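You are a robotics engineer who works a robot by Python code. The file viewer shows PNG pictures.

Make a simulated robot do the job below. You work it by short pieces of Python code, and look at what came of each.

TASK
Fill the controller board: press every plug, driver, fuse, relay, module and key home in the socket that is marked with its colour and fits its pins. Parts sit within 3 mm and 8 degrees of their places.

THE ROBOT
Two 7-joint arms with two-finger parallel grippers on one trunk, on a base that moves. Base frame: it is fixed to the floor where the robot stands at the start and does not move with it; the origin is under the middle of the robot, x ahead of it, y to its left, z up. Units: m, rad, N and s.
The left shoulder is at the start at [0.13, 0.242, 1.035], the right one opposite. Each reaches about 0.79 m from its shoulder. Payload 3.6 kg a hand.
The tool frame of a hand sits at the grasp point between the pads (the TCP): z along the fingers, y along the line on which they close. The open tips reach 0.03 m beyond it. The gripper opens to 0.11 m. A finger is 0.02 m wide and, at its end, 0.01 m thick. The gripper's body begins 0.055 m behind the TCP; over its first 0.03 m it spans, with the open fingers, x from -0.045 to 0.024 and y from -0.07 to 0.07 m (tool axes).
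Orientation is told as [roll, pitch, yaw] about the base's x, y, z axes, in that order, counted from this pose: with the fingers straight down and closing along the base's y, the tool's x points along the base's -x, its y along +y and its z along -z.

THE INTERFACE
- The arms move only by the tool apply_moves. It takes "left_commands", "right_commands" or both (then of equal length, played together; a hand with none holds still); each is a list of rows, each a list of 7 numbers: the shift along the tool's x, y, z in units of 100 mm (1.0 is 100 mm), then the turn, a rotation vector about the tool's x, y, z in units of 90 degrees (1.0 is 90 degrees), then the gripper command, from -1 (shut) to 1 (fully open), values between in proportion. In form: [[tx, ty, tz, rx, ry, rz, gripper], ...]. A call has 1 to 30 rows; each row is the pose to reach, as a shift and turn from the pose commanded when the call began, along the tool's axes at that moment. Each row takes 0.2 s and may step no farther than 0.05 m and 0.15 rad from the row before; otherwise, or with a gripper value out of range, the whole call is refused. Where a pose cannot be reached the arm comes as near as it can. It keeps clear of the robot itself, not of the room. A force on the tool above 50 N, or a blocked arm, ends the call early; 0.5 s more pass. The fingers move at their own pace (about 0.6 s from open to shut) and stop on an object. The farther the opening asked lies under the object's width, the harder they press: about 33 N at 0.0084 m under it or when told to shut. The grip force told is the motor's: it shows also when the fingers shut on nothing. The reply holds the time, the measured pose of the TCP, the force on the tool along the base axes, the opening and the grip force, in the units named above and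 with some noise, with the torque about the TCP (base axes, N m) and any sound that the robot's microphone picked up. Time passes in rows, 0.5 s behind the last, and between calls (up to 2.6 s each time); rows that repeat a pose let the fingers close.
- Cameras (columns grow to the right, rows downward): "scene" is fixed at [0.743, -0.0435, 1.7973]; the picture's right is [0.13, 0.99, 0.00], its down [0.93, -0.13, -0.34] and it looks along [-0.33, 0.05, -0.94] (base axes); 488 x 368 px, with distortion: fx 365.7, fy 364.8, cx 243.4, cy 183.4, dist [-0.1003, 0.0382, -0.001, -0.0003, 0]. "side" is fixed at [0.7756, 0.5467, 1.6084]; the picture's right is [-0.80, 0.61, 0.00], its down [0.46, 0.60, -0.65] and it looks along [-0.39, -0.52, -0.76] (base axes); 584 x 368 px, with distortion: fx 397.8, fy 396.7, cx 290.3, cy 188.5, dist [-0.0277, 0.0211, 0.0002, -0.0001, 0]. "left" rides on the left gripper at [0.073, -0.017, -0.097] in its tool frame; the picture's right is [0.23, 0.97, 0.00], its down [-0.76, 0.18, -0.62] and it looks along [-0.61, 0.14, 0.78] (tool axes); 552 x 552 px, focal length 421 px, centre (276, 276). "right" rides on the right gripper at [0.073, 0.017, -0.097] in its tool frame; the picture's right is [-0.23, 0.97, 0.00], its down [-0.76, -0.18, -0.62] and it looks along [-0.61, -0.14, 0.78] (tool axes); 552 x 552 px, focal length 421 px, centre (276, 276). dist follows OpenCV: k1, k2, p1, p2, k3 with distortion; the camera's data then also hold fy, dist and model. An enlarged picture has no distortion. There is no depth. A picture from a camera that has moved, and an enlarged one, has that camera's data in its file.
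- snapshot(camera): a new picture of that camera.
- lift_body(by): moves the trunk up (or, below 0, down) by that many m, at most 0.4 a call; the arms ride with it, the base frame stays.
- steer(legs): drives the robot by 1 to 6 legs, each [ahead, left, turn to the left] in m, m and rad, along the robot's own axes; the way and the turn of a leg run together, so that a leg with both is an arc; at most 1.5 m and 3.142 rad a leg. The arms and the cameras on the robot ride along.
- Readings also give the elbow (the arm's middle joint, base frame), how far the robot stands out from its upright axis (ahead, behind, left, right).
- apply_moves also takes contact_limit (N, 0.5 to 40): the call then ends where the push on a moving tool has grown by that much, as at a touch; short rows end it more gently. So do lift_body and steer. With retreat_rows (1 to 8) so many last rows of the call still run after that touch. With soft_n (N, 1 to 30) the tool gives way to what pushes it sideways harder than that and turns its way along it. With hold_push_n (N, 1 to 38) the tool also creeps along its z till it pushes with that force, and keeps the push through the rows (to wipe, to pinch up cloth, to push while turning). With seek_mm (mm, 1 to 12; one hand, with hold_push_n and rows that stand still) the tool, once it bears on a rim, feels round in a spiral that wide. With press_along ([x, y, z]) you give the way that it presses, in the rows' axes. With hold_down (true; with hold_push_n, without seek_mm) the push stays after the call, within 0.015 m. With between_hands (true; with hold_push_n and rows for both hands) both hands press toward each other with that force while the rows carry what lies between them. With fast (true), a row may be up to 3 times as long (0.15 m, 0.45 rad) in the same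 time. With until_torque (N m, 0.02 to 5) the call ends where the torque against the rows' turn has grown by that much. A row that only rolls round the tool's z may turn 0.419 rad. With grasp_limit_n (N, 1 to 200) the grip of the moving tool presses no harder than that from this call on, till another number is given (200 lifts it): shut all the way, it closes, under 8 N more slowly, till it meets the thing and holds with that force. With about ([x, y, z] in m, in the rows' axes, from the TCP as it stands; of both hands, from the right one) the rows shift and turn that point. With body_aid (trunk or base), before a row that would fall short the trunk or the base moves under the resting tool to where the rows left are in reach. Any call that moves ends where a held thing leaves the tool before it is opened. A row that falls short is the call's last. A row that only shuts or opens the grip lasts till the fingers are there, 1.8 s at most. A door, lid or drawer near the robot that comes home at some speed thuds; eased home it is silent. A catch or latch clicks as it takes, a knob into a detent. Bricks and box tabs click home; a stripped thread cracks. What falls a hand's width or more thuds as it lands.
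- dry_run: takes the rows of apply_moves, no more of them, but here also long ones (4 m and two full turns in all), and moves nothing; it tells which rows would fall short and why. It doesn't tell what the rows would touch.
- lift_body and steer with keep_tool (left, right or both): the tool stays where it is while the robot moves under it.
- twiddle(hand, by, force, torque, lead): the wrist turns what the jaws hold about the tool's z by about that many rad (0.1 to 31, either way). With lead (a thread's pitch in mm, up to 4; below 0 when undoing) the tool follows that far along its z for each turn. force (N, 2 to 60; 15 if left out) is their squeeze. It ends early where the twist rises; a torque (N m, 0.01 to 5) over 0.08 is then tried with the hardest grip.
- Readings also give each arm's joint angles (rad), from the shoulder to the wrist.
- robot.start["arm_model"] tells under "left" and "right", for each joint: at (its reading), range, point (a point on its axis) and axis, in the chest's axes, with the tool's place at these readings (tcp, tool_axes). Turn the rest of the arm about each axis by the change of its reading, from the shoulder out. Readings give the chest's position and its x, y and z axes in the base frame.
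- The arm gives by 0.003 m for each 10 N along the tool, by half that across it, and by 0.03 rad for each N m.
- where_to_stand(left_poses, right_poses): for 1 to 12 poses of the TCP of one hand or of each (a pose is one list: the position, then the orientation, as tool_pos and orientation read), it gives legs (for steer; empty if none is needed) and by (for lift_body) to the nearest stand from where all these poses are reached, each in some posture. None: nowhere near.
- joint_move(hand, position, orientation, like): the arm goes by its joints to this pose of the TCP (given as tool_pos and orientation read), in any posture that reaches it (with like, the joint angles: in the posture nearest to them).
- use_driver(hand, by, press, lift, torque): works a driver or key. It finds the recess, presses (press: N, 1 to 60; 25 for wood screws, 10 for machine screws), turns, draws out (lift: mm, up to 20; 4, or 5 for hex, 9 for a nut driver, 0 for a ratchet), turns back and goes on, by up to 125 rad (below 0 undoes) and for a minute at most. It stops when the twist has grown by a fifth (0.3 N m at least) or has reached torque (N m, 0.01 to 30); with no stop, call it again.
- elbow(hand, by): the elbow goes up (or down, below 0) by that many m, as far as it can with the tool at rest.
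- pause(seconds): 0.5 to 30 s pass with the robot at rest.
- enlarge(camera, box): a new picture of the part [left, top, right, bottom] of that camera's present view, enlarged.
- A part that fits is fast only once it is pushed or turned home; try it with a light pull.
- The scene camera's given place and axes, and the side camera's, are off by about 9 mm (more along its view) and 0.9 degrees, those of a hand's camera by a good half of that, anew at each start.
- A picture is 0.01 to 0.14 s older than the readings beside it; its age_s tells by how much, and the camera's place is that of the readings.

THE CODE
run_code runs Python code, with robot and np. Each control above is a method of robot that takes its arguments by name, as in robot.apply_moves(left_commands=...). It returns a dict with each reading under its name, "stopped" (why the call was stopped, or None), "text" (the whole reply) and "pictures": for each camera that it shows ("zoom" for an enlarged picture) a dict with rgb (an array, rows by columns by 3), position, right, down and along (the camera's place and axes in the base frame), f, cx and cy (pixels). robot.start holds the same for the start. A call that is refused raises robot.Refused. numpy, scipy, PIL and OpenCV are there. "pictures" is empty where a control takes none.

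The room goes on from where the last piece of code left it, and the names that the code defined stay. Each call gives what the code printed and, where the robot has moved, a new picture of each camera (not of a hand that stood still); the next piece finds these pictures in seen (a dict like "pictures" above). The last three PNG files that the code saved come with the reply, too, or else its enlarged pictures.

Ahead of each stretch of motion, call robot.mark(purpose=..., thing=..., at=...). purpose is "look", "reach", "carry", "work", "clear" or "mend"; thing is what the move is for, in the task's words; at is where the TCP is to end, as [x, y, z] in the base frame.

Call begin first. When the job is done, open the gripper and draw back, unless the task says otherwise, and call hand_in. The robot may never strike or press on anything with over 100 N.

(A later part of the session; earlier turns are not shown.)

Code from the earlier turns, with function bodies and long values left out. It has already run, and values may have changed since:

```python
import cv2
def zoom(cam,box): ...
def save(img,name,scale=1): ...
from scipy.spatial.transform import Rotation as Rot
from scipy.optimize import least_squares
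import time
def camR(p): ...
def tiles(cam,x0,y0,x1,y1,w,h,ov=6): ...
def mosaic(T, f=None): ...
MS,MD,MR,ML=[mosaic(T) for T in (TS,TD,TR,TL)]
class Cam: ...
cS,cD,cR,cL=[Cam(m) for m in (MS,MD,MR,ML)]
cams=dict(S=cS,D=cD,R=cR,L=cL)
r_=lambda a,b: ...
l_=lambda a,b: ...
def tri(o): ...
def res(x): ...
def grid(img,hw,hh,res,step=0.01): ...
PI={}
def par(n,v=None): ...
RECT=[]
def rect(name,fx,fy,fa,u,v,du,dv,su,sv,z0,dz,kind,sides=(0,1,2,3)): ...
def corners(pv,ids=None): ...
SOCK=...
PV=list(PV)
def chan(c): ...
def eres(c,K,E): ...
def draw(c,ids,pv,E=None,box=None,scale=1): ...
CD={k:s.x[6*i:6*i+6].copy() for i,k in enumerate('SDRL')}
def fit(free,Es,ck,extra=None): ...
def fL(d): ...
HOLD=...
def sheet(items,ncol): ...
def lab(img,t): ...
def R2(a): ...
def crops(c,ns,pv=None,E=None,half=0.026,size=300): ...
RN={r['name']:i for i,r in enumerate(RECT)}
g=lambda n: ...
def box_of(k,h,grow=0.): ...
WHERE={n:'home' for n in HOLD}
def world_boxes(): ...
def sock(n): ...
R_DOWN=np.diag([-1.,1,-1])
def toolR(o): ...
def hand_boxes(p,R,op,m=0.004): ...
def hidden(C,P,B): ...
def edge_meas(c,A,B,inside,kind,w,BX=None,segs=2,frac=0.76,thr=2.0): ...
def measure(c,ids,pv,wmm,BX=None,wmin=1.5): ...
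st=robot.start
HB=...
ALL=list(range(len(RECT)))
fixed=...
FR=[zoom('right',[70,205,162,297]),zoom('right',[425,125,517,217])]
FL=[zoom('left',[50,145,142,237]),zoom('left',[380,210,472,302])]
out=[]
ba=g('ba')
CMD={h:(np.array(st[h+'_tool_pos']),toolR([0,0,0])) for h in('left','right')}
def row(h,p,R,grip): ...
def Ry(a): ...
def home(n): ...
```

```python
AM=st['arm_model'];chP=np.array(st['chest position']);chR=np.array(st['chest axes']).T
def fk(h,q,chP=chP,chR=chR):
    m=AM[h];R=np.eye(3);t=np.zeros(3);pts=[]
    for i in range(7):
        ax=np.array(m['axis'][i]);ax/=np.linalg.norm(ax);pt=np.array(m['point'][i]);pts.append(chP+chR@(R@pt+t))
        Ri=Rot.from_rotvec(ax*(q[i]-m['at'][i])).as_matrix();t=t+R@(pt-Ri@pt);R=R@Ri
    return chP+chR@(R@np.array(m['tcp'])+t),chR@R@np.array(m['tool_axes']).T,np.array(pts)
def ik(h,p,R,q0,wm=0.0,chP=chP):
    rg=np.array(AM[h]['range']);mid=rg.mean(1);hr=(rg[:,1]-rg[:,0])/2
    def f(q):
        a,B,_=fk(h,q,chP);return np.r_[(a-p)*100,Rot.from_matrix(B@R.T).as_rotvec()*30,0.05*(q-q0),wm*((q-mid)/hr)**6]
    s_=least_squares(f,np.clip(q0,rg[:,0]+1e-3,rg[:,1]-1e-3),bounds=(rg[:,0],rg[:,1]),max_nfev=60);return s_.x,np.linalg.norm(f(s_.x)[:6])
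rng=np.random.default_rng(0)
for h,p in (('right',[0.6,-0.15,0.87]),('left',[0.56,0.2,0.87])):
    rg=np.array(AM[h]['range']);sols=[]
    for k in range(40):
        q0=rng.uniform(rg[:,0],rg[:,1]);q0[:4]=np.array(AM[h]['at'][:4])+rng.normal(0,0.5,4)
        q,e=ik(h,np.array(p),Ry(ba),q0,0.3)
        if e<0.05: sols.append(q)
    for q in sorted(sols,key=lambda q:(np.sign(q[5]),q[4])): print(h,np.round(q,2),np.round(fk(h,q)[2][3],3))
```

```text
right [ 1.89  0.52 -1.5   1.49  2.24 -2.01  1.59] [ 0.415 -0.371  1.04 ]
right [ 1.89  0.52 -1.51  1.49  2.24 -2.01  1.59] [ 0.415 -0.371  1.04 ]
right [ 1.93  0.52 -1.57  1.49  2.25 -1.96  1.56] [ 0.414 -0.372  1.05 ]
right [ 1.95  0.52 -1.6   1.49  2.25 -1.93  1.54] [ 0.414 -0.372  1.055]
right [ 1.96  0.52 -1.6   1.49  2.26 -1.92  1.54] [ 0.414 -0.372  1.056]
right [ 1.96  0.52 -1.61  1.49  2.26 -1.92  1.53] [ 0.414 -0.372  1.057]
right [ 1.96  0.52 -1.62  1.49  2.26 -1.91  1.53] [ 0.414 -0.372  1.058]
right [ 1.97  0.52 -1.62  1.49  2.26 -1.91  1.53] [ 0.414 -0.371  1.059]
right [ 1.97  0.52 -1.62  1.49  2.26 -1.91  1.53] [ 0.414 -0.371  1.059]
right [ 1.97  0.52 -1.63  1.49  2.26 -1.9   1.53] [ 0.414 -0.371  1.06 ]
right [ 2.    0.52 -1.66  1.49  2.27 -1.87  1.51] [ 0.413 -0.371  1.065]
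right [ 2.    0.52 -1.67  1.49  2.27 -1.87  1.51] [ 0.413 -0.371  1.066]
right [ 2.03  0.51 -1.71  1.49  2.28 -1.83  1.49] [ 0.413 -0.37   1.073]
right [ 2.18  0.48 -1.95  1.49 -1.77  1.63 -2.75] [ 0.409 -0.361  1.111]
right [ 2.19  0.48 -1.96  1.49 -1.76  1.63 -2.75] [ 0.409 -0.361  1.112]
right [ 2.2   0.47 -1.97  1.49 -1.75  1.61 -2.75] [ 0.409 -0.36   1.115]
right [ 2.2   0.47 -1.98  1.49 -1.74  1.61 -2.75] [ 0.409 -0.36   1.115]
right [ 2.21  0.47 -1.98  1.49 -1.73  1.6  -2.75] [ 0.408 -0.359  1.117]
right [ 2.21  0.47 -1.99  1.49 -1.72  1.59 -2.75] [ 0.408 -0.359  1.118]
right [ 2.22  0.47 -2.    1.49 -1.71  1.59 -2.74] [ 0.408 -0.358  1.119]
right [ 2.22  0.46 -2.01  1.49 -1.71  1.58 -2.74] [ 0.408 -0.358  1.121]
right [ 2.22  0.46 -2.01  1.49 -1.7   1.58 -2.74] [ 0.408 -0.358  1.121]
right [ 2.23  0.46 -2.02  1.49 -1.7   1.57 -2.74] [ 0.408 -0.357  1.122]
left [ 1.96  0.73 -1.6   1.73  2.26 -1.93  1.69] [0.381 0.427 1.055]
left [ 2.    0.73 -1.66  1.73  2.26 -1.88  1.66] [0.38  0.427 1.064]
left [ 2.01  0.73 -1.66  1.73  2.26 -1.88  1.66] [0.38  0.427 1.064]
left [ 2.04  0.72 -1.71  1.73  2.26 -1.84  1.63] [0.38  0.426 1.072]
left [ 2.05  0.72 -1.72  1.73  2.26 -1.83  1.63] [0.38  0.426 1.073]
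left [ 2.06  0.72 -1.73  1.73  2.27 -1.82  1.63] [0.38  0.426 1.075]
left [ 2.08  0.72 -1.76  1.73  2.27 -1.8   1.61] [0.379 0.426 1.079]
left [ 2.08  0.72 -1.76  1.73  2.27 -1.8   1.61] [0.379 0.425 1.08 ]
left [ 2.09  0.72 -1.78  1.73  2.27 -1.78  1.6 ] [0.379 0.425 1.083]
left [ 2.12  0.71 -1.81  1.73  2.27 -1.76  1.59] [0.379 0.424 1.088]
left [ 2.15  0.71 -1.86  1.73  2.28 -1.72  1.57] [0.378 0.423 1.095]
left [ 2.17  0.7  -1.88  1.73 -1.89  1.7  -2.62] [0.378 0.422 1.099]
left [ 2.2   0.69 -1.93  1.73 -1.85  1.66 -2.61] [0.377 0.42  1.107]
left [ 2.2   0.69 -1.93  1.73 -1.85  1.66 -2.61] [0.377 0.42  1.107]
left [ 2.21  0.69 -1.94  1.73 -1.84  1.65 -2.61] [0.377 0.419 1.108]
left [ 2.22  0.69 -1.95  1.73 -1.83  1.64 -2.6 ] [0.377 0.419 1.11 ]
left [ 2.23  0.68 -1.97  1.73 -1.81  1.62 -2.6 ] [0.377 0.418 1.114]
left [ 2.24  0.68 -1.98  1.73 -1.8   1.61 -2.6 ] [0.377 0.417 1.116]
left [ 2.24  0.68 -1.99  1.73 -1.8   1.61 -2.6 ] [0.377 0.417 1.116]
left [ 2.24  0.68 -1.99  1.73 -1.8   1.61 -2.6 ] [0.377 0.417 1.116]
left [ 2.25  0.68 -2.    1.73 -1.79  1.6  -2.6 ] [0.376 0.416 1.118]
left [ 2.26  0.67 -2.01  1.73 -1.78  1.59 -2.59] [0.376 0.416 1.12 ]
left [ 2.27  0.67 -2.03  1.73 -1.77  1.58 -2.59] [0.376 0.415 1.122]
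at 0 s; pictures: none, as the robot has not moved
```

```python
for h,p in (('right',[0.6,-0.15,0.87]),('left',[0.56,0.2,0.87])):
    for dy in (0,np.pi/2,-np.pi/2):
        q=np.array(AM[h]['at'])
        for f in np.linspace(0,1,6)[1:]:
            q,e=ik(h,CMD[h][0]*(1-f)+f*np.array(p),Ry((ba+dy)*f),q,0.1)
        print(h,round(dy,2),np.round(q,2),round(e,3))
for h in ('right','left'):
  for dy in (np.pi/2,-np.pi/2):
    bad=[]
    for n in list(HOLD)+list(SOCK):
        p=home(n) if n in HOLD else sock(n)
        if (p[1]>0.14 and h=='right' or p[1]<-0.03 and h=='left'):continue
        r=robot.dry_run(**{h+'_commands':[row(h,p+[0,0,0.07],Ry(ba+dy),0),row(h,p+[0,0,0.03],Ry(ba+dy),0)]})
        if 'every' not in r['text']: bad.append((n,r['text'][28:130]))
    print(h,dy,*bad,sep='\n  ')
```

```text
right 0 [ 2.17  0.48 -1.93  1.49 -1.79  1.64 -2.75] 0.001
right 1.57 [ 2.6   0.23 -2.57  2.09 -1.92  0.66 -3.  ] 15.133
right -1.57 [ 2.05  0.51 -1.75  1.49 -1.98  1.8  -1.23] 0.0
left 0 [ 2.02  0.73 -1.68  1.73  2.26 -1.86  1.65] 0.0
left 1.57 [ 2.44  0.58 -2.28  1.73  2.39 -1.37  2.91] 0.001
left -1.57 [ 1.96  0.73 -1.59  1.73  2.26 -1.94  0.12] 0.0
right
  1.5707963267948966
  ('Hpower', ' row 1, 2 (row 1: joint 7 at its end (1 is at the shoulder); short by 0.145 m and 0.977 rad; another p')
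  ('Hg_a', ' row 1, 2 (row 1: joint 7 at its end (1 is at the shoulder); short by 0.213 m and 1.1 rad; another pos')
  ('Hf10', ' row 1, 2 (row 1: joint 7 at its end (1 is at the shoulder); short by 0.174 m and 1.047 rad; another p')
  ('Hrel_a', ' row 1, 2 (row 1: joint 7 at its end (1 is at the shoulder); short by 0.244 m and 1.134 rad; another p')
  ('Hp_a', ' row 1, 2 (row 1: joint 7 at its end (1 is at the shoulder); short by 0.204 m and 1.1 rad; another pos')
  ('Hrel_b', ' row 1, 2 (row 1: joint 7 at its end (1 is at the shoulder); short by 0.283 m and 1.169 rad; another p')
  ('Hkey', ' row 1, 2 (row 1: joint 7 at its end (1 is at the shoulder); short by 0.246 m and 1.134 rad; another p')
  ('Hf5', ' row 1, 2 (row 1: joint 7 at its end (1 is at the shoulder); short by 0.245 m and 1.117 rad; another p')
  ('Hg_b', ' row 1, 2 (row 1: joint 7 at its end (1 is at the shoulder); short by 0.238 m and 1.1 rad; another pos')
  ('Hf20', ' row 1, 2 (row 1: joint 7 at its end (1 is at the shoulder); short by 0.244 m and 1.082 rad; the last ')
  ('Mradio', ' row 1, 2 (row 1: joint 7 at its end (1 is at the shoulder); short by 0.285 m and 1.169 rad; another p')
  ('relay1', ' row 1, 2 (row 1: joint 7 at its end (1 is at the shoulder); short by 0.117 m and 0.96 rad; another po')
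  ('key', ' row 1, 2 (row 1: joint 7 at its end (1 is at the shoulder); short by 0.108 m and 0.908 rad; another p')
  ('radio', ' row 1, 2 (row 1: joint 7 at its end (1 is at the shoulder); short by 0.108 m and 0.873 rad; another p')
  ('cpu', ' row 1, 2 (row 1: joint 7 at its end (1 is at the shoulder); short by 0.112 m and 0.838 rad; another p')
  ('f15', ' row 1, 2 (row 1: joint 7 at its end (1 is at the shoulder); short by 0.118 m and 0.785 rad; another p')
  ('f10', ' row 1, 2 (row 1: joint 7 at its end (1 is at the shoulder); short by 0.131 m and 0.768 rad; another p')
  ('f5', ' row 1, 2 (row 1: joint 7 at its end (1 is at the shoulder); short by 0.135 m and 0.855 rad; another p')
  ('f20', ' row 1, 2 (row 1: joint 7 at its end (1 is at the shoulder); short by 0.147 m and 0.838 rad; another p')
  ('relay2', ' row 1, 2 (row 1: joint 7 at its end (1 is at the shoulder); short by 0.151 m and 1.03 rad; another po')
  ('d1', ' row 1, 2 (row 1: joint 7 at its end (1 is at the shoulder); short by 0.142 m and 1.012 rad; another p')
  ('d2', ' row 1, 2 (row 1: joint 7 at its end (1 is at the shoulder); short by 0.143 m and 0.977 rad; another p')
  ('d3', ' row 1, 2 (row 1: joint 7 at its end (1 is at the shoulder); short by 0.148 m and 0.96 rad; another po')
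  ('d4', ' row 1, 2 (row 1: joint 7 at its end (1 is at the shoulder); short by 0.159 m and 0.925 rad; another p')
  ('d5', ' row 1, 2 (row 1: joint 7 at its end (1 is at the shoulder); short by 0.174 m and 0.925 rad; another p')
  ('power', ' row 1, 2 (row 1: joint 7 at its end (1 is at the shoulder); short by 0.181 m and 1.065 rad; another p')
  ('g1', ' row 1, 2 (row 1: joint 7 at its end (1 is at the shoulder); short by 0.174 m and 1.047 rad; another p')
  ('g2', ' row 1, 2 (row 1: joint 7 at its end (1 is at the shoulder); short by 0.174 m and 1.03 rad; another po')
  ('g3', ' row 1, 2 (row 1: joint 7 at its end (1 is at the shoulder); short by 0.18 m and 1.012 rad; another po')
  ('g4', ' row 1, 2 (row 1: joint 7 at its end (1 is at the shoulder); short by 0.189 m and 0.995 rad; another p')
  ('g5', ' row 1, 2 (row 1: joint 7 at its end (1 is at the shoulder); short by 0.204 m and 0.977 rad; the last ')
right
  -1.5707963267948966
  ('Hf20', ' row 1, 2 (row 1: joint 2 at its end (1 is at the shoulder); short by 0.039 m and 0.157 rad; the last ')
  ('g5', ' row 1, 2 (row 1: joint 2 at its end (1 is at the shoulder); short by 0.012 m and 0.052 rad; the last ')
left
  1.5707963267948966
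  ('Hg_b', 'row 1, 2 (row 1: the arm is stretched; short by 0.024 m and 0.087 rad; the last pose is in reach with ')
  ('Hg_c', 'row 2 (row 2: joint 3, 7 at its end (1 is at the shoulder); short by 0.032 m and 0.017 rad; another po')
left
  -1.5707963267948966
  ('Hg_b', 'row 1, 2 (row 1: the arm is stretched; short by 0.024 m and 0.07 rad; the last pose is in reach with t')
at 0 s; pictures: scene, side
```

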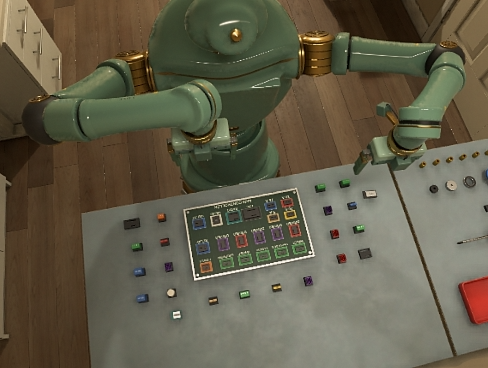

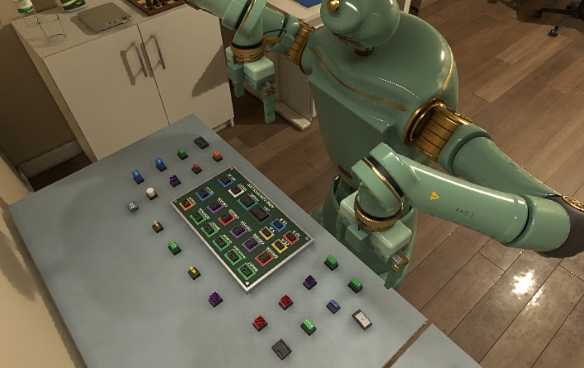

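```python
def mount(h):
    s_=1 if h=='right' else -1;az=np.arctan2(0.017,0.073);cz=0.7823;sz=np.sqrt(1-cz*cz)
    al=np.array([-np.cos(az)*sz,-s_*np.sin(az)*sz,cz]);ri=np.array([-s_*np.sin(az),np.cos(az),0]);return np.array([0.0728,s_*0.0168,-0.0973]),np.array([ri,np.cross(al,ri),al]).T
MT={h:mount(h) for h in('left','right')}
def tool_from_pic(h,p):
    R=camR(p)@MT[h][1].T;return np.array(p['position'])-R@MT[h][0],R
def eul(R): return Rot.from_matrix(R@R_DOWN).as_euler('xyz')
NOW={h:tool_from_pic(h,st['pictures'][h]) for h in MT};CMD=dict(NOW);GRIP={'left':1.,'right':1.};LOG=[]
print({h:(NOW[h][0],eul(NOW[h][1])) for h in NOW})
def gv(op): return float(np.clip(op/0.055-1,-1,1))
def curve(W,r=0.03,n=400):
    # polyline with rounded corners
    W=[np.asarray(w,float) for w in W];pts=[W[0]]
    for i in range(1,len(W)-1):
        a,b,c=W[i-1],W[i],W[i+1];ri=r[i-1] if hasattr(r,'__len__') else r
        la,lc=np.linalg.norm(a-b),np.linalg.norm(c-b)
        ri=ri if hasattr(ri,'__len__') else (ri,ri)
        pa=b+(a-b)/max(la,1e-9)*min(ri[0],la*(1 if i==1 else .5));pc=b+(c-b)/max(lc,1e-9)*min(ri[1],lc*(1 if i==len(W)-2 else .5))
        for t in np.linspace(0,1,20): pts.append((1-t)**2*pa+2*t*(1-t)*b+t*t*pc)
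    pts.append(W[-1]);pts=np.array(pts);s_=np.r_[0,np.cumsum(np.linalg.norm(np.diff(pts,axis=0),axis=1))]
    return pts,s_
def ease(n,ramp=0.33):
    t=(np.arange(n)+.5)/n;v=np.minimum(1,np.minimum(t,1-t)/ramp);return np.cumsum(v)/v.sum()
def plan(h,W,R1,grip,n=None,r=0.03,vmax=0.04,gspan=(0,1),rspan=(0,1)):
    p0,R0=CMD[h];pts,s_=curve([p0]+list(W),r);rv=Rot.from_matrix(R0.T@R1).as_rotvec()
    if n is None: n=int(max(3,np.ceil(s_[-1]/vmax*1.5),np.ceil(np.sqrt(s_[-1]/0.0035)),np.ceil(np.linalg.norm(rv)/0.145*1.3/(rspan[1]-rspan[0]))))
    e=ease(n);er=ease(n,0.2);rows=[]
    for k in range(n):
        p=np.array([np.interp(e[k]*s_[-1],s_,pts[:,j]) for j in range(3)])
        f=np.clip((er[k]-rspan[0])/(rspan[1]-rspan[0]),0,1);fg=np.clip(((k+1)/n-gspan[0])/(gspan[1]-gspan[0]),0,1)
        rows.append(row(h,p,R0@Rot.from_rotvec(rv*f).as_matrix(),float(GRIP[h]+(grip-GRIP[h])*(fg>0))))
    return rows
def run(verbose=True,**kw):
    rows={h:kw.pop(h) for h in('left','right') if h in kw}
    r=robot.apply_moves(**{h+'_commands':[[float(x) for x in q] for q in v] for h,v in rows.items()},**kw)
    for h,v in rows.items():
        p0,R0=CMD[h];q=np.array(v[-1]);CMD[h]=(p0+R0@q[:3]*0.1,R0@Rot.from_rotvec(q[3:6]*np.pi/2).as_matrix());GRIP[h]=q[6]
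    for h in MT:
        pic=r['pictures'].get(h) or robot.snapshot(camera=h)['pictures'][h]
        NOW[h]=tool_from_pic(h,pic)
        LOG.append((h,r['t'],NOW[h],np.array(r[h+'_tool_pos']),np.array(r[h+'_orientation']),CMD[h],r[h+'_opening']))
        if h in rows and verbose: print(h,'t',r['t'],'now',NOW[h][0],eul(NOW[h][1]),'| now-cmd mm',np.round((NOW[h][0]-CMD[h][0])*1e3,2),'| read-now',np.round((r[h+'_tool_pos']-NOW[h][0])*1e3,1),'F',r[h+'_contact_force'],'T',r[h+'_ft_torque'],'op',r[h+'_opening'],'gf',r[h+'_grip_force'])
    ex=[l for l in r['text'].split('\n') if not l.startswith(('left_','right_','t:','trunk','robot x','stands','chest'))]
    if r['stopped'] or ex: print('stopped:',r['stopped'],ex)
    global LAST;LAST=r
    return r
YAW=lambda:g('ba')-np.pi/2
tR=home('Hpower')+[0,0,0.07];tL=home('Hg_c')+[0,0,0.07]
rr=plan('right',[tR+[0,0,0.08],tR],Ry(YAW()),gv(0.030),n=14,r=0.08);rl=plan('left',[tL+[0,0,0.06],tL],Ry(YAW()),gv(0.030),n=14,r=0.06)
print(robot.dry_run(left_commands=rl,right_commands=rr)['text'])
robot.mark(purpose='reach',thing='orange plug (right hand) and green plug (left hand)',at=list(tR))
r=run(left=rl,right=rr);print(r['text'])
```

```text
{'left': (array([0.4574, 0.3386, 1.02  ]), array([ 0.0005, -0.0004,  0.0004])), 'right': (array([ 0.4046, -0.0771,  1.0828]), array([-0.0012,  0.0008,  0.0003]))}
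every row is in reach
left t 3.9 now [0.4281 0.2323 0.8858] [-0.0017  0.0031 -1.508 ] | now-cmd mm [-0.31 -0.73  1.07] | read-now [-0.9  0.9 -0.8] F [-0.4, 0.2, -0.9] T [-0.03, -0.03, -0.01] op 0.03 gf 0.0
right t 3.9 now [ 0.452  -0.2246  0.8835] [-0.0021  0.0008 -1.5163] | now-cmd mm [-2.09 -0.89 -1.3 ] | read-now [-0.1  1.9  0. ] F [0.7, -0.1, 0.2] T [0.0, -0.01, 0.02] op 0.0301 gf 0.2
stopped: None ["left joints allow a turn about the tool's z of: [4.014, -2.967]", "right joints allow a turn about the tool's z of: [4.538, -2.094]"]
t: 3.9
left_tool_pos: [0.4272, 0.2332, 0.885]
left_orientation: [-0.002, 0.004, -1.508]
left_contact_force: [-0.4, 0.2, -0.9]
left_ft_torque: [-0.03, -0.03, -0.01]
left_opening: 0.03
left_grip_force: 0.0
left_joint angles: [1.827, 1.03, -1.351, 2.293, 2.4, -2.133, 0.494]
left_elbow: [0.3151, 0.4935, 1.0294]
right_tool_pos: [0.4519, -0.2227, 0.8835]
right_orientation: [-0.001, 0.002, -1.517]
right_contact_force: [0.7, -0.1, 0.2]
right_ft_torque: [0.0, -0.01, 0.02]
right_opening: 0.0301
right_grip_force: 0.2
right_joint angles: [2.121, 0.974, -1.71, 2.201, -2.021, 1.868, -1.004]
right_elbow: [0.3234, -0.4808, 1.0804]
left joints allow a turn about the tool's z of: [4.014, -2.967]
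right joints allow a turn about the tool's z of: [4.538, -2.094]
trunk travel left (down, up): [-0.154, 0.609]
robot x, y, heading: [0.0002, 0.0033, -0.0]
stands out: [0.51, 0.27, 0.561, 0.548]
chest position: [0.1111, -0.0002, 1.0415]
chest axes: [[0.9515, 0.0, -0.3077], [0.0, 1.0, 0.0], [0.3077, 0.0, 0.9515]]
at 4 s; pictures: scene, right, left, side
```

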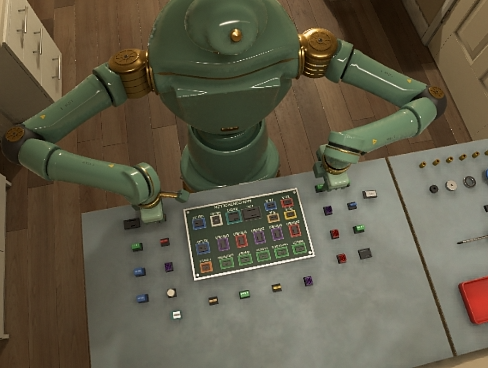

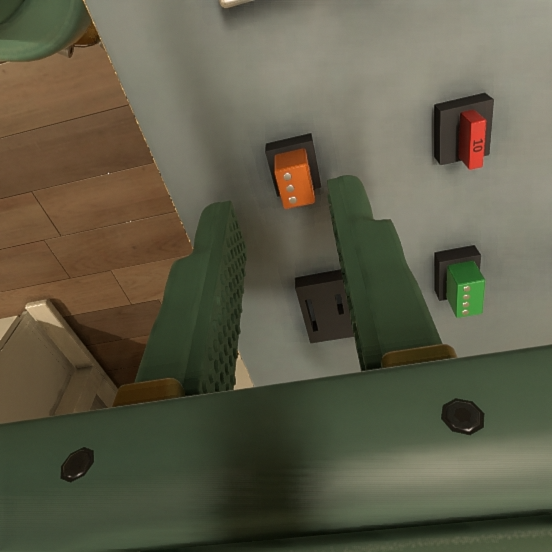

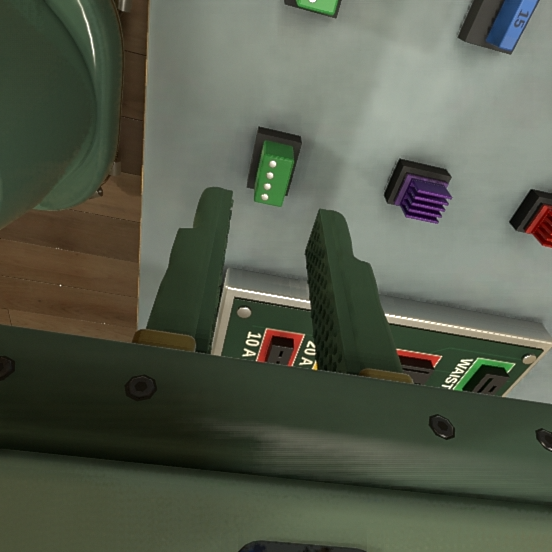

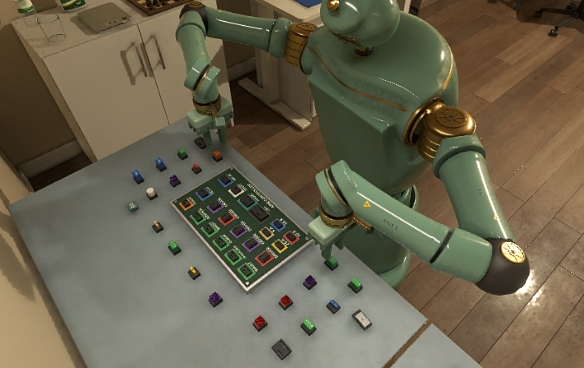

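```python
t0=time.time()
MR2=mosaic(tiles('right',150,60,510,390,138,138));ML2=mosaic(tiles('left',150,0,552,400,138,138));print(time.time()-t0)
cR2,cL2=Cam(MR2),Cam(ML2);cR2.setd(CD['R']);cL2.setd(CD['L'])
save(draw(cR2,ALL,PV),'a.png',0.9);save(draw(cL2,ALL,PV),'b.png',0.8)
print(MR2['cx'],MR2['cy'],ML2['cx'],ML2['cy'])
```

```text
14.89754605293274
504.0 864.0 504.0 1104.0
at 4 s; pictures: a.png, b.png
```

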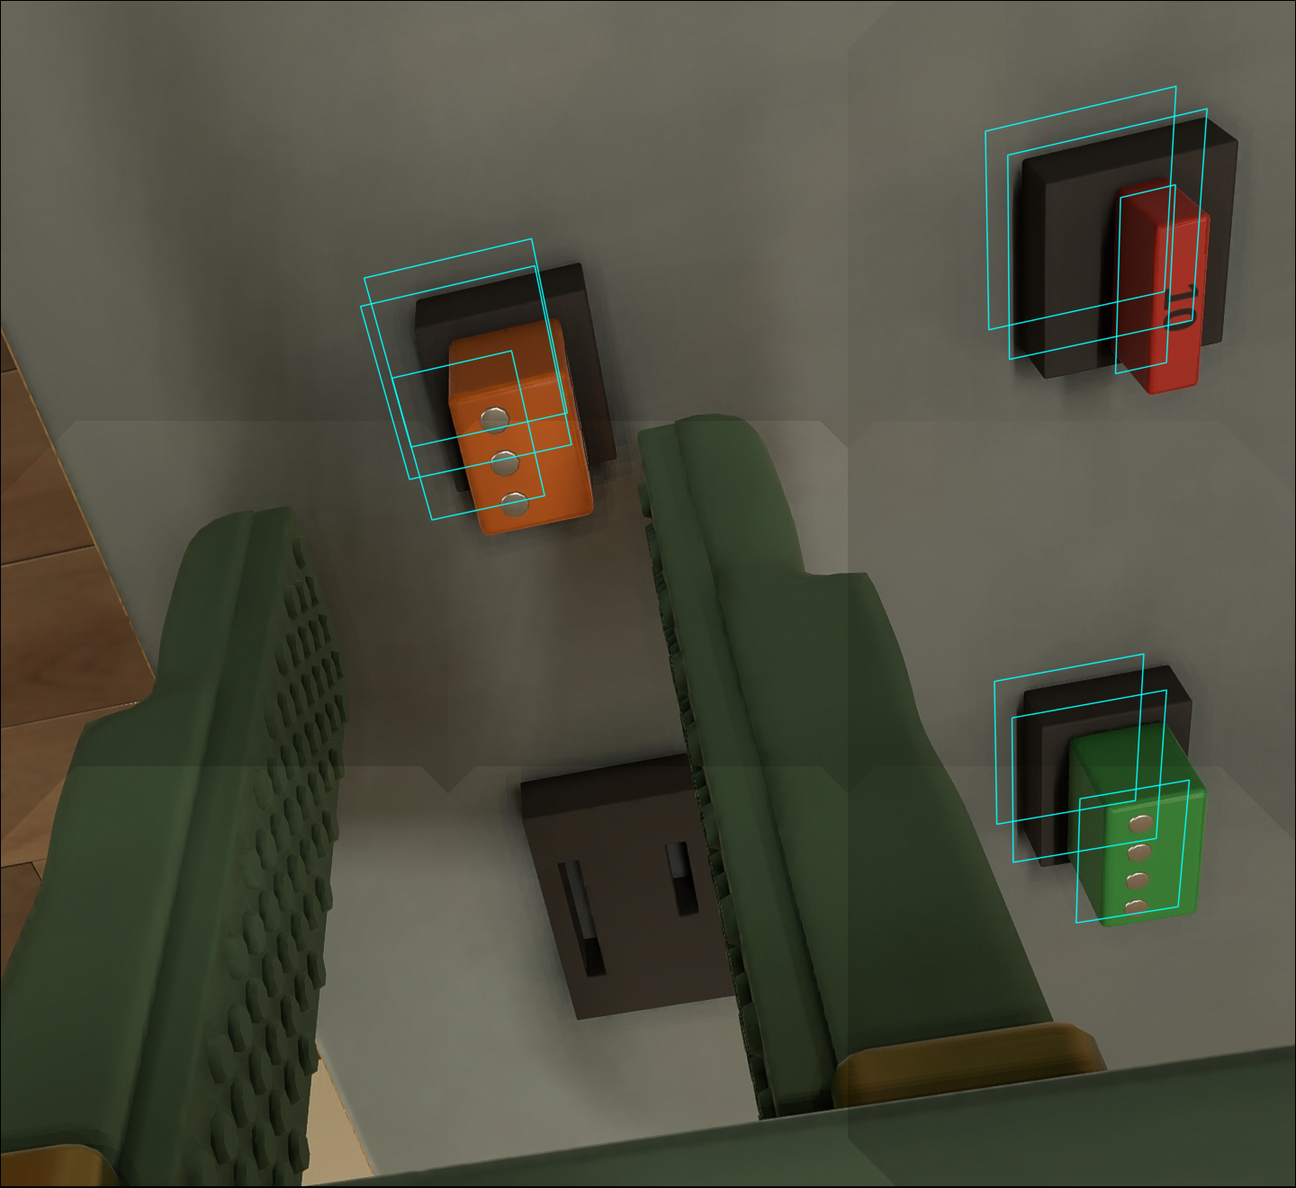

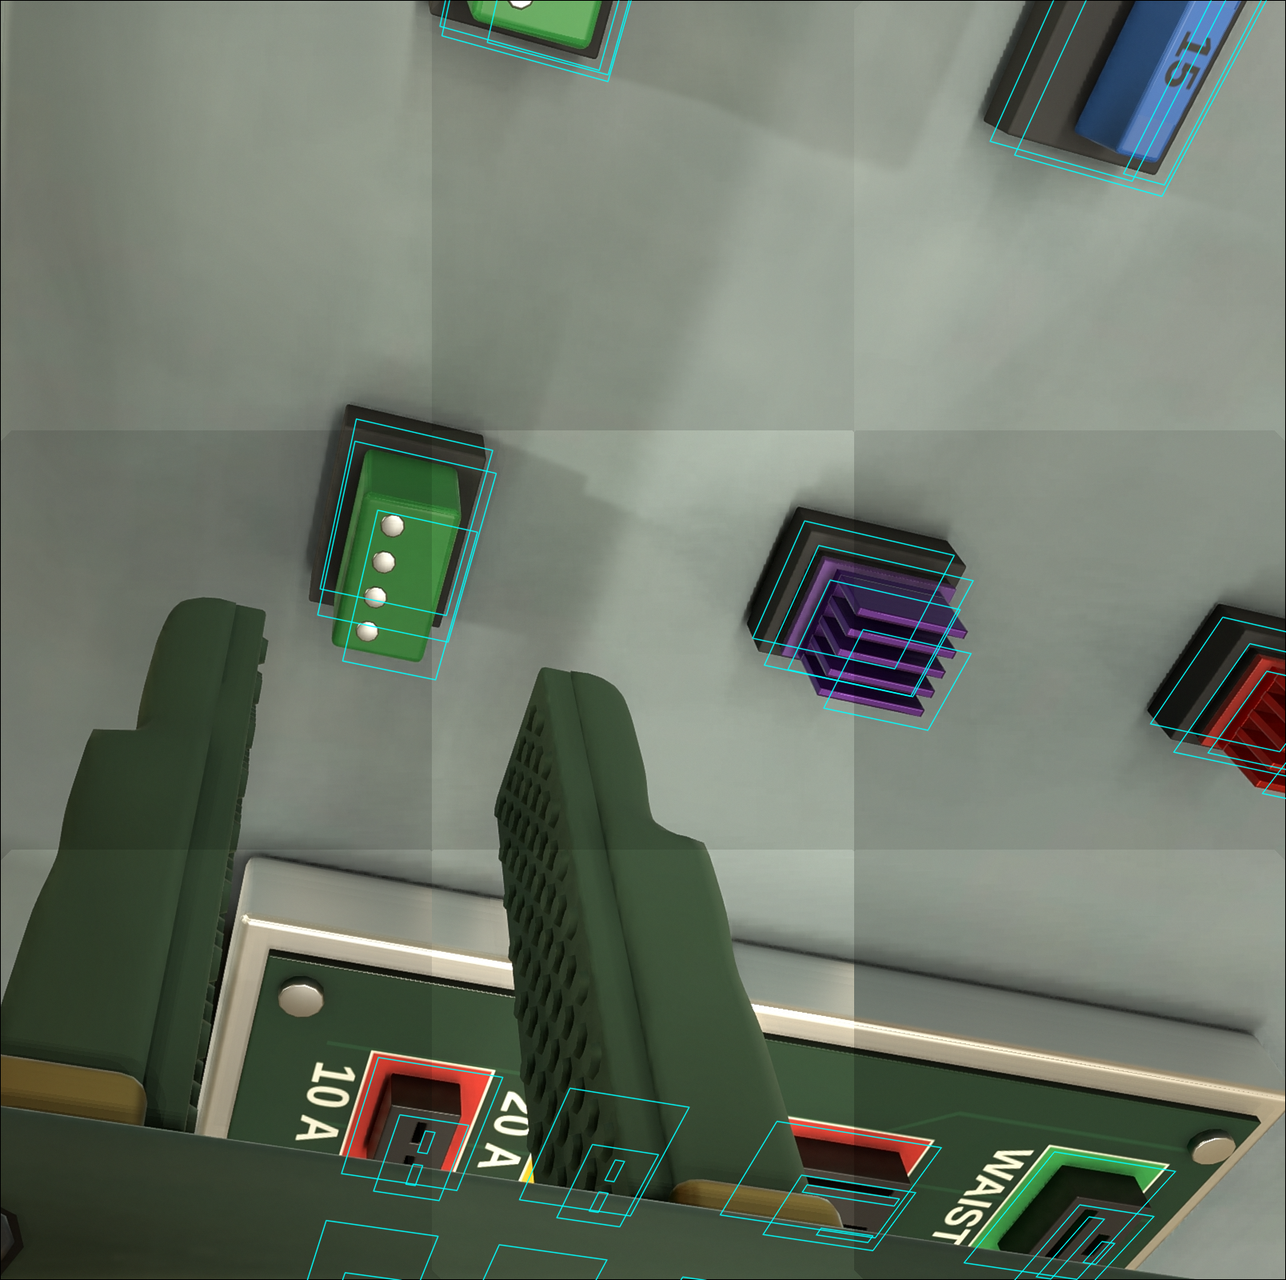

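```python
K=corners(PV)
def pnp_pts(c,pairs,d0):
    P=np.array([p for p,_ in pairs]);U=np.array([u for _,u in pairs])
    def f(d): c.setd(d);return np.r_[(c.proj(P)-U).ravel()/3,(d-d0)/np.array([.01]*3+[.01]*3)]
    so=least_squares(f,d0,x_scale=1e-3);f(so.x);return so.x
kk=lambda n,i:K[RN[n]][i]
a9=lambda x,y:(x/.9,y/.9);a8=lambda x,y:(x/.8,y/.8)
dR2=pnp_pts(cR2,[(kk('Hpower:foot',1),a9(417,299)),(kk('Hpower:foot',2),a9(581,263)),(kk('Hpower:holder',3),a9(616,458)),(kk('Hf10:foot',1),a9(1022,159)),(kk('Hf10:holder',2),a9(1238,140)),(kk('Hf10:holder',0),a9(1045,378)),(kk('Hg_a:foot',1),a9(1023,690)),(kk('Hg_a:holder',2),a9(1192,701)),(kk('Hg_a:holder',0),a9(1040,866))],CD['R'])
dL2=pnp_pts(cL2,[(kk('Hg_c:foot',1),a8(347,405)),(kk('Hg_c:holder',0),a8(309,600)),(kk('Hg_c:holder',3),a8(440,627)),(kk('Hp_c:foot',1),a8(798,507)),(kk('Hf15:foot',0),a8(984,120)),(kk('f10:patch',1),a8(371,1051)),(kk('f10:patch',2),a8(494,1070)),(kk('g5:patch',2),a8(1169,1165)),(kk('Hr_a:foot',1),a8(1219,604))],CD['L'])
def pnp(c,ids,BX,d0,ws=(0.8,0.4),prior=(.01,.01,.01,.01,.01,.01),pv=None):
    pv=PV if pv is None else pv;K=corners(pv);d=d0.copy()
    for w in ws:
        c.setd(d);E=measure(c,ids,pv,w,BX);sc=c.f/0.2*0.00007
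        def f(x): c.setd(x);return np.r_[eres(c,K,E)/sc,(x-d0)/np.array(prior)]
        d=least_squares(f,d,loss='cauchy',x_scale=1e-3).x;r=f(d)
    return d,E,np.median(abs(r[:len(E)]))*0.07
WB=world_boxes()
HB['R2']=hand_boxes(*NOW['right'],0.03,0.005);HB['L2']=hand_boxes(*NOW['left'],0.03,0.005)
dR2,E1,m1=pnp(cR2,ALL,WB+HB['R2'],dR2);dL2,E2,m2=pnp(cL2,ALL,WB+HB['L2'],dL2);print(dR2,len(E1),m1,dL2,len(E2),m2)
save(draw(cR2,ALL,PV,E1),'a.png',0.9);save(draw(cL2,ALL,PV,E2),'b.png',0.8)
FR2=[zoom('right',[180,175,272,267]),zoom('right',[300,150,392,242])];FL2=[zoom('left',[170,160,262,252]),zoom('left',[280,185,372,277])]
save(sheet([f['rgb'] for f in FR2+FL2],2),'c.png',1.2)
```

```text
[-0.0094  0.0069  0.0042 -0.007  -0.003  -0.0013] 58 0.039510293474437054 [-0.0034  0.0014  0.0091  0.0005  0.002  -0.0118] 96 0.026652413361040368
at 4 s; pictures: a.png, b.png, c.png
```

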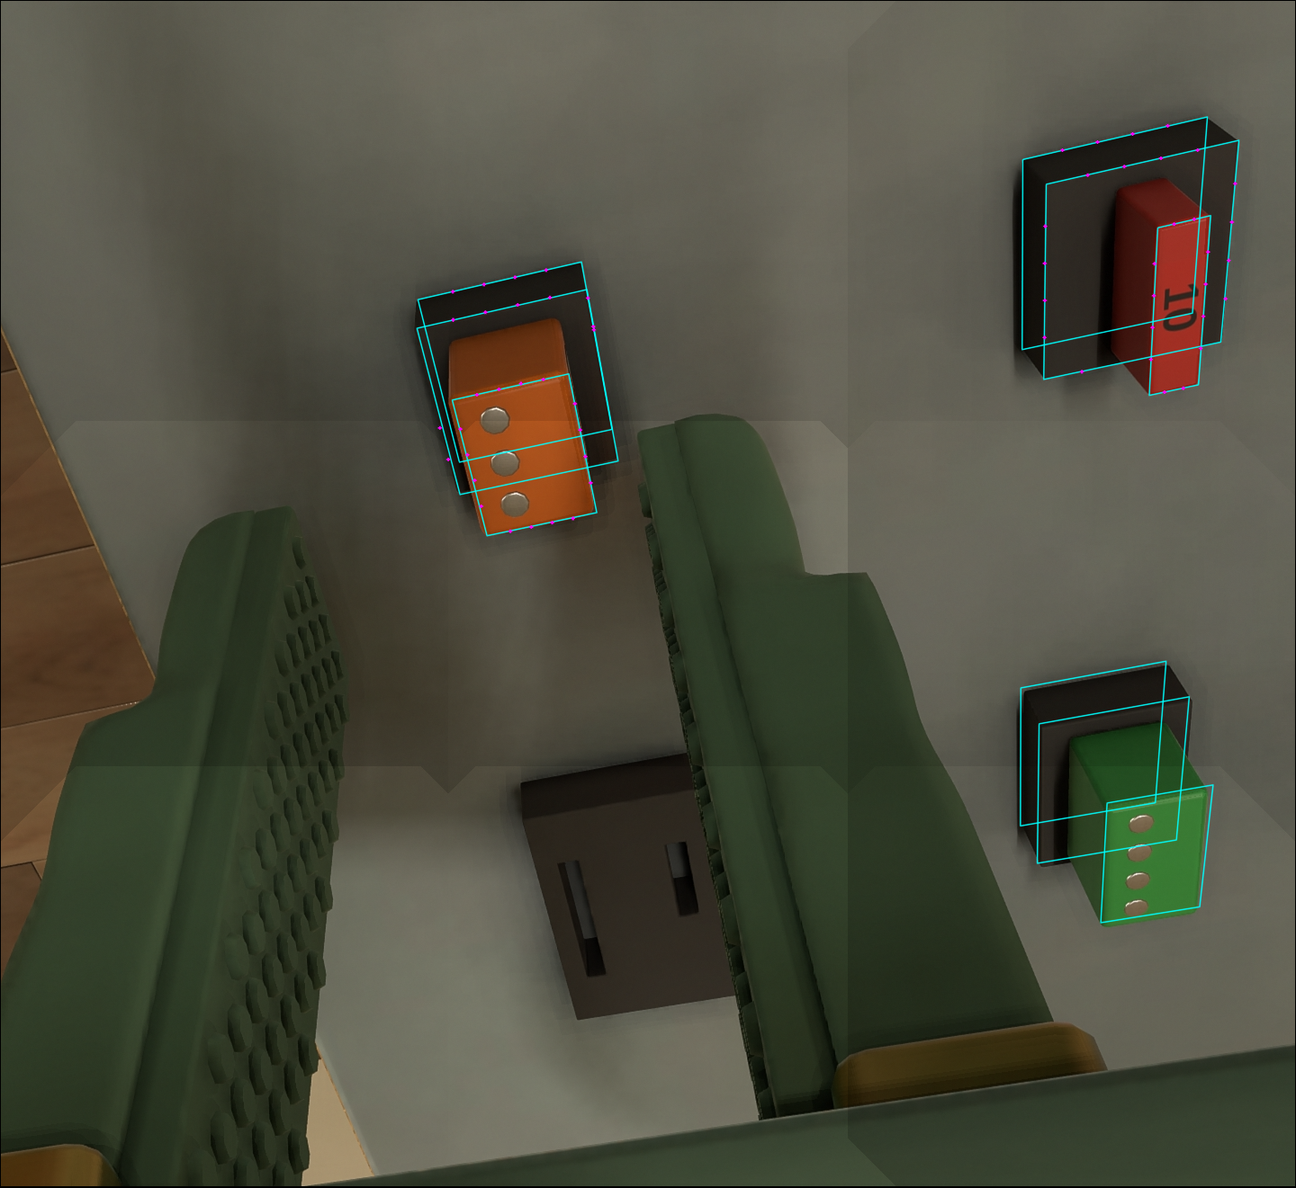

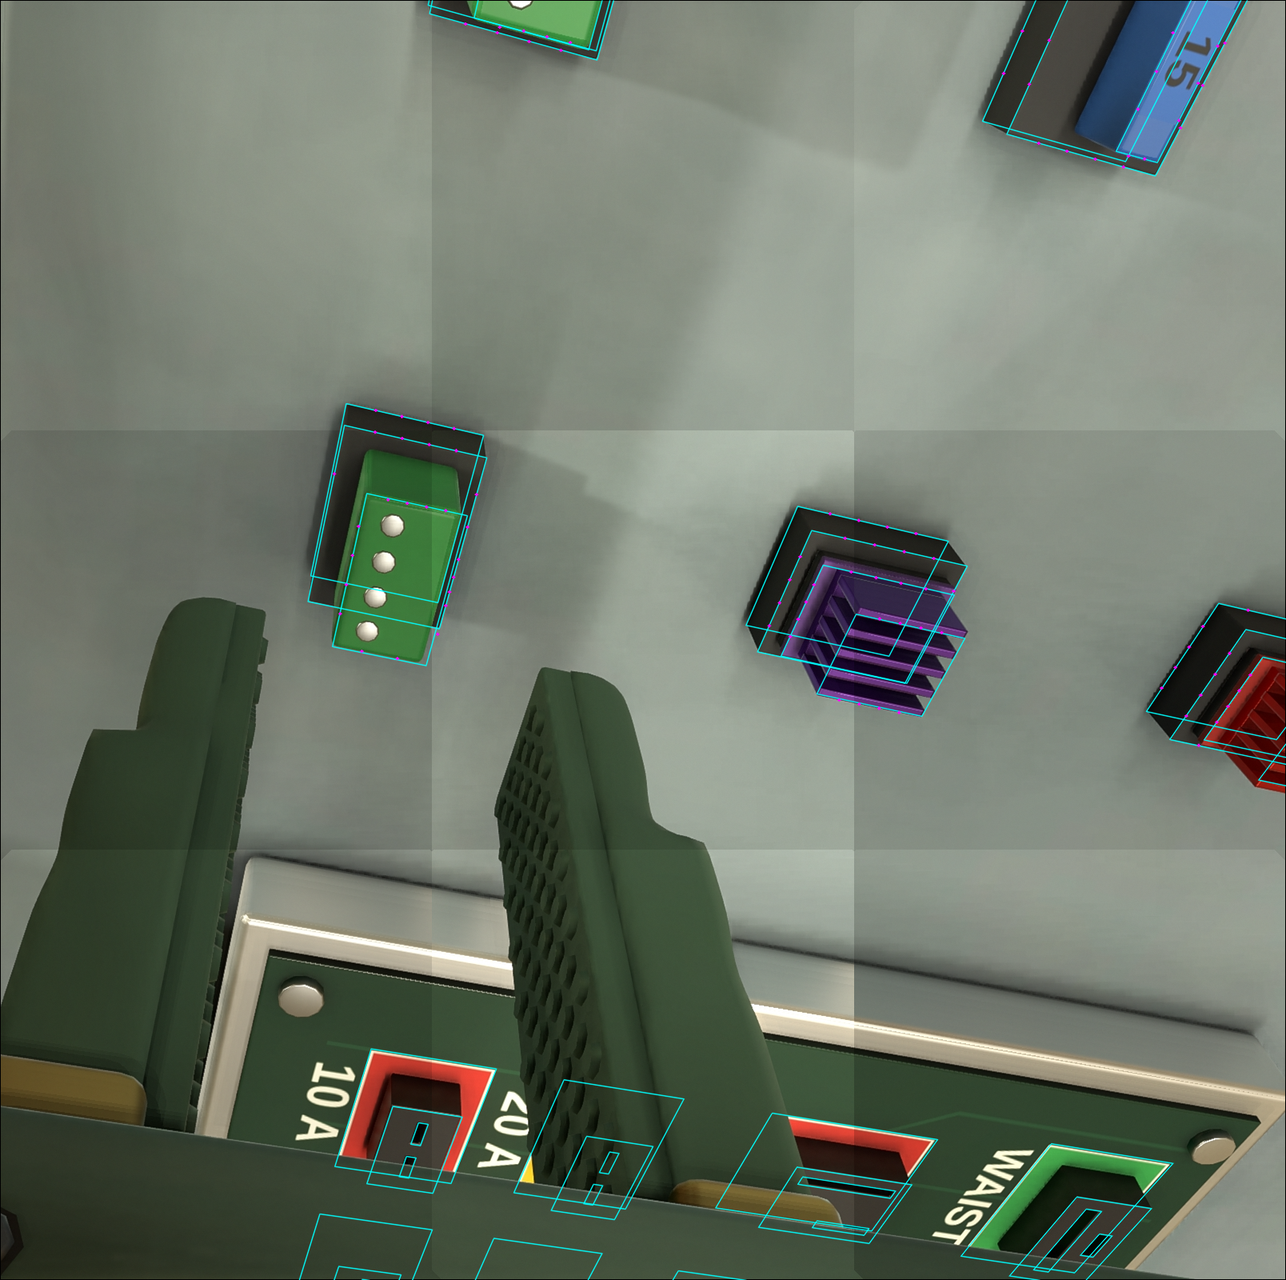

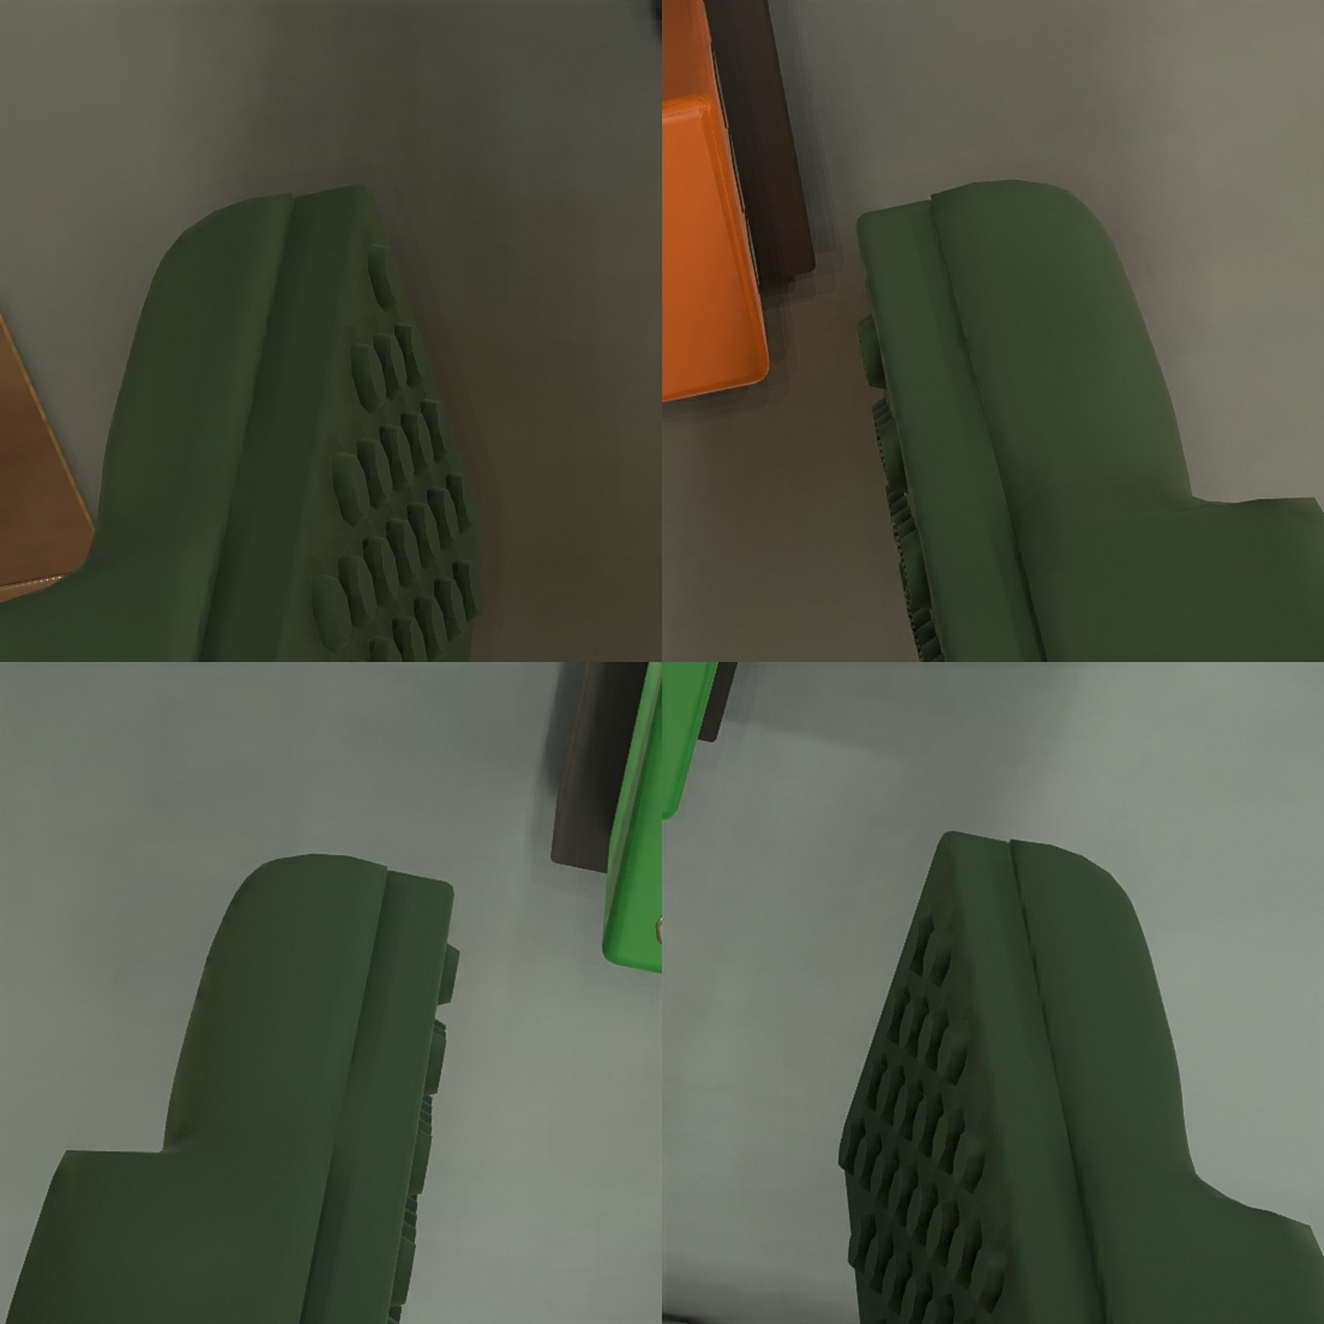

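```python
HE={'right':np.zeros(6),'left':np.zeros(6)}
def cam_pose(h,p,R,he=None):
    he=HE[h] if he is None else he;Rc=R@MT[h][1];return p+R@MT[h][0]+Rc@he[3:],Rc@Rot.from_rotvec(he[:3]).as_matrix()
def set_tool(c,h,p,R,he=None): c.C,c.R=cam_pose(h,p,R,he)
def tool_of(c,h):
    Rc=c.R@Rot.from_rotvec(HE[h][:3]).as_matrix().T;R=Rc@MT[h][1].T;return c.C-R@MT[h][0]-Rc@HE[h][3:],R
sp=lambda x,y:np.array([(x+.5)/1.2-.5,(y+.5)/1.2-.5]);o=662.4
NOT=[('right',FR[0],-1,.11,sp(277,149)),('right',FR[1],1,.11,sp(987-o,173)),('left',FL[0],-1,.11,sp(395,801-o)),('left',FL[1],1,.11,sp(1025-o,808-o)),
('right',FR2[0],-1,.03,sp(293,194)),('right',FR2[1],1,.03,sp(931-o,196)),('left',FL2[0],-1,.03,sp(387,866-o)),('left',FL2[1],1,.03,sp(1010-o,839-o))]
NOT=[(h,Cam(f),s_,op,uv) for h,f,s_,op,uv in NOT]
cR.setd(CD['R']);cL.setd(CD['L']);cR2.setd(dR2);cL2.setd(dL2)
VIEWS=[dict(h=h,c=c,rep=tool_from_pic(h,m),rd=(np.array(rd[h+'_tool_pos']),toolR(rd[h+'_orientation'])),op=op,where=dict(WHERE)) for h,c,m,rd,op in (('right',cR,MR,st,.11),('left',cL,ML,st,.11),('right',cR2,MR2,LAST,.03),('left',cL2,ML2,LAST,.03))]
FN=np.array([0.0095,0.004,0.0297])
from scipy.sparse import lil_matrix
def joint(free,ws=(0.5,),nfev=25):
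    global FN
    for w in ws:
        WBs={}
        def wb(where):
            key=str(where)
            if key not in WBs:
                keep=dict(WHERE);WHERE.update(where);WBs[key]=world_boxes();WHERE.update(keep)
            return WBs[key]
        ES={k:measure(cams[k],ALL,PV,max(w,0.5),wb(VIEWS[0]['where'])) for k in 'SD'}
        for v in VIEWS: v['E']=measure(v['c'],vis_ids(v['where']),PV,w,wb(v['where'])+hand_boxes(*tool_of(v['c'],v['h']),v['op'],v.get('m',0.003))+v.get('xb',[]))
        fi=[PI[n] for n in free];pv=np.array(PV);nf=len(fi);nv=len(VIEWS)
        xv=[np.r_[Rot.from_matrix(v['c'].R@v['c'].R0.T).as_rotvec(),v['c'].C-v['c'].C0] for v in VIEWS]
        x0=np.r_[pv[fi],CD['S'],CD['D'],HE['right'],HE['left'],FN,np.concatenate(xv)]
        def f(x,rep=False):
            pv[fi]=x[:nf];K=corners(pv);r=[];q=[]
            for j,k in enumerate('SD'):
                d=x[nf+6*j:nf+6*j+6];cams[k].setd(d);q.append(d/np.array([.012]*3+[.006,.006,.012]));r.append(eres(cams[k],K,ES[k])/0.3)
            HE['right']=x[nf+12:nf+18].copy();HE['left']=x[nf+18:nf+24].copy();fn=x[nf+24:nf+27]
            for h in HE:q.append(HE[h]/np.array([.007]*3+[.004,.004,.008]))
            q.append((fn-[0.0095,0.004,0.0297])/[0.0008,0.003,0.0005])
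            for h,c,s_,op,uv in NOT:
                set_tool(c,h,np.zeros(3),np.eye(3));e=c.proj([fn[0],s_*(op/2+fn[1]),fn[2]])-uv;q.append(e/2.5)
                if rep:print('notch',h,op,e)
            for j,v in enumerate(VIEWS):
                d=x[nf+27+6*j:nf+33+6*j];c=v['c'];c.R=Rot.from_rotvec(d[:3]).as_matrix()@c.R0;c.C=c.C0+d[3:]
                r.append(eres(c,K,v['E'])/(0.5 if v['op']>.1 else c.f/0.2*0.00008));p,R=tool_of(c,v['h'])
                for key,sg in (('rep',SIGP[0]),('rd',SIGP[1])):
                    e=np.r_[p-v[key][0],Rot.from_matrix(R@v[key][1].T).as_rotvec()];q.append(e/np.repeat(sg,3))
                    if rep:print(v['h'],key,np.round(e*1e3,2),len(v['E']),round(float(np.median(abs(r[-1]))),2))
            r=np.concatenate(r);r=np.sign(r)*np.sqrt(np.log1p(r*r))
            return np.concatenate([r]+q+[(x[:nf]-x0[:nf])/0.02])
        so=least_squares(f,x0,x_scale=1e-3,max_nfev=nfev);f(so.x,w==ws[-1])
        for i in fi:PV[i]=float(pv[i])
        CD['S']=so.x[nf:nf+6];CD['D']=so.x[nf+6:nf+12];FN=so.x[nf+24:nf+27]
    print('HE',HE,'FN',FN,CD['S'],CD['D']);print({k:round(g(k)*1e3,2) for k in('bx','by','ba','bz','sh','hz','hh','g5.v','power.v')})
def vis_ids(where):
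    return [i for i,r in enumerate(RECT) if not(r['name'].split(':')[0] in HOLD and r['name'].split(':')[1] in('top','pcb','can') and where[r['name'].split(':')[0]]!='home')]
SIGP=[(0.0007,0.0015),(0.0007,0.002)]
free=[n for n in PI if n not in fixed and n!='d3.v']
free+=['d3.u'] if False else []
t0=time.time();joint(free,(0.6,0.4));print(time.time()-t0)
```

```text
notch right 0.11 [-1.5266  0.458 ]
notch right 0.11 [0.4768 0.2331]
notch left 0.11 [1.1726 1.082 ]
notch left 0.11 [-0.8065 -1.381 ]
notch right 0.03 [ 0.8603 -0.242 ]
notch right 0.03 [ 0.2196 -0.0478]
notch left 0.03 [-1.2535  0.2505]
notch left 0.03 [-0.0441 -0.5546]
right rep [-0.05  0.42 -0.88  0.39  0.83 -0.5 ] 564 0.41
right rd [ 0.38 -0.57 -0.02 -0.8  -0.4  -0.23] 564 0.41
left rep [-0.65 -0.07  0.8  -0.02 -1.06  0.77] 163 0.24
left rd [-0.32  0.41  0.53  0.53 -0.44 -1.82] 163 0.24
right rep [-0.13  1.09 -0.13 -0.12 -0.51  0.3 ] 58 0.33
right rd [-0.05 -0.85 -0.15 -1.41  0.5   0.99] 58 0.33
left rep [-0.1   0.24 -0.49  1.14 -0.2  -0.47] 106 0.25
left rd [ 0.85 -0.67  0.35  0.24 -0.52 -0.52] 106 0.25
HE {'right': array([-0.0046,  0.0004,  0.0008, -0.0028, -0.0013,  0.0053]), 'left': array([-0.0043,  0.0016,  0.0067,  0.0013, -0.0015, -0.0098])} FN [0.0099 0.0041 0.0297] [ 0.0195  0.0089  0.0015 -0.0008  0.0121 -0.0103] [ 0.0012 -0.0105  0.0152  0.0045  0.0008 -0.0047]
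{'bx': 532.54, 'by': 5.5, 'ba': 58.08, 'bz': 819.79, 'sh': 7.69, 'hz': 808.33, 'hh': -8.54, 'g5.v': 128.13, 'power.v': -128.17}
74.61047458648682
at 4 s; pictures: none, as the robot has not moved
```

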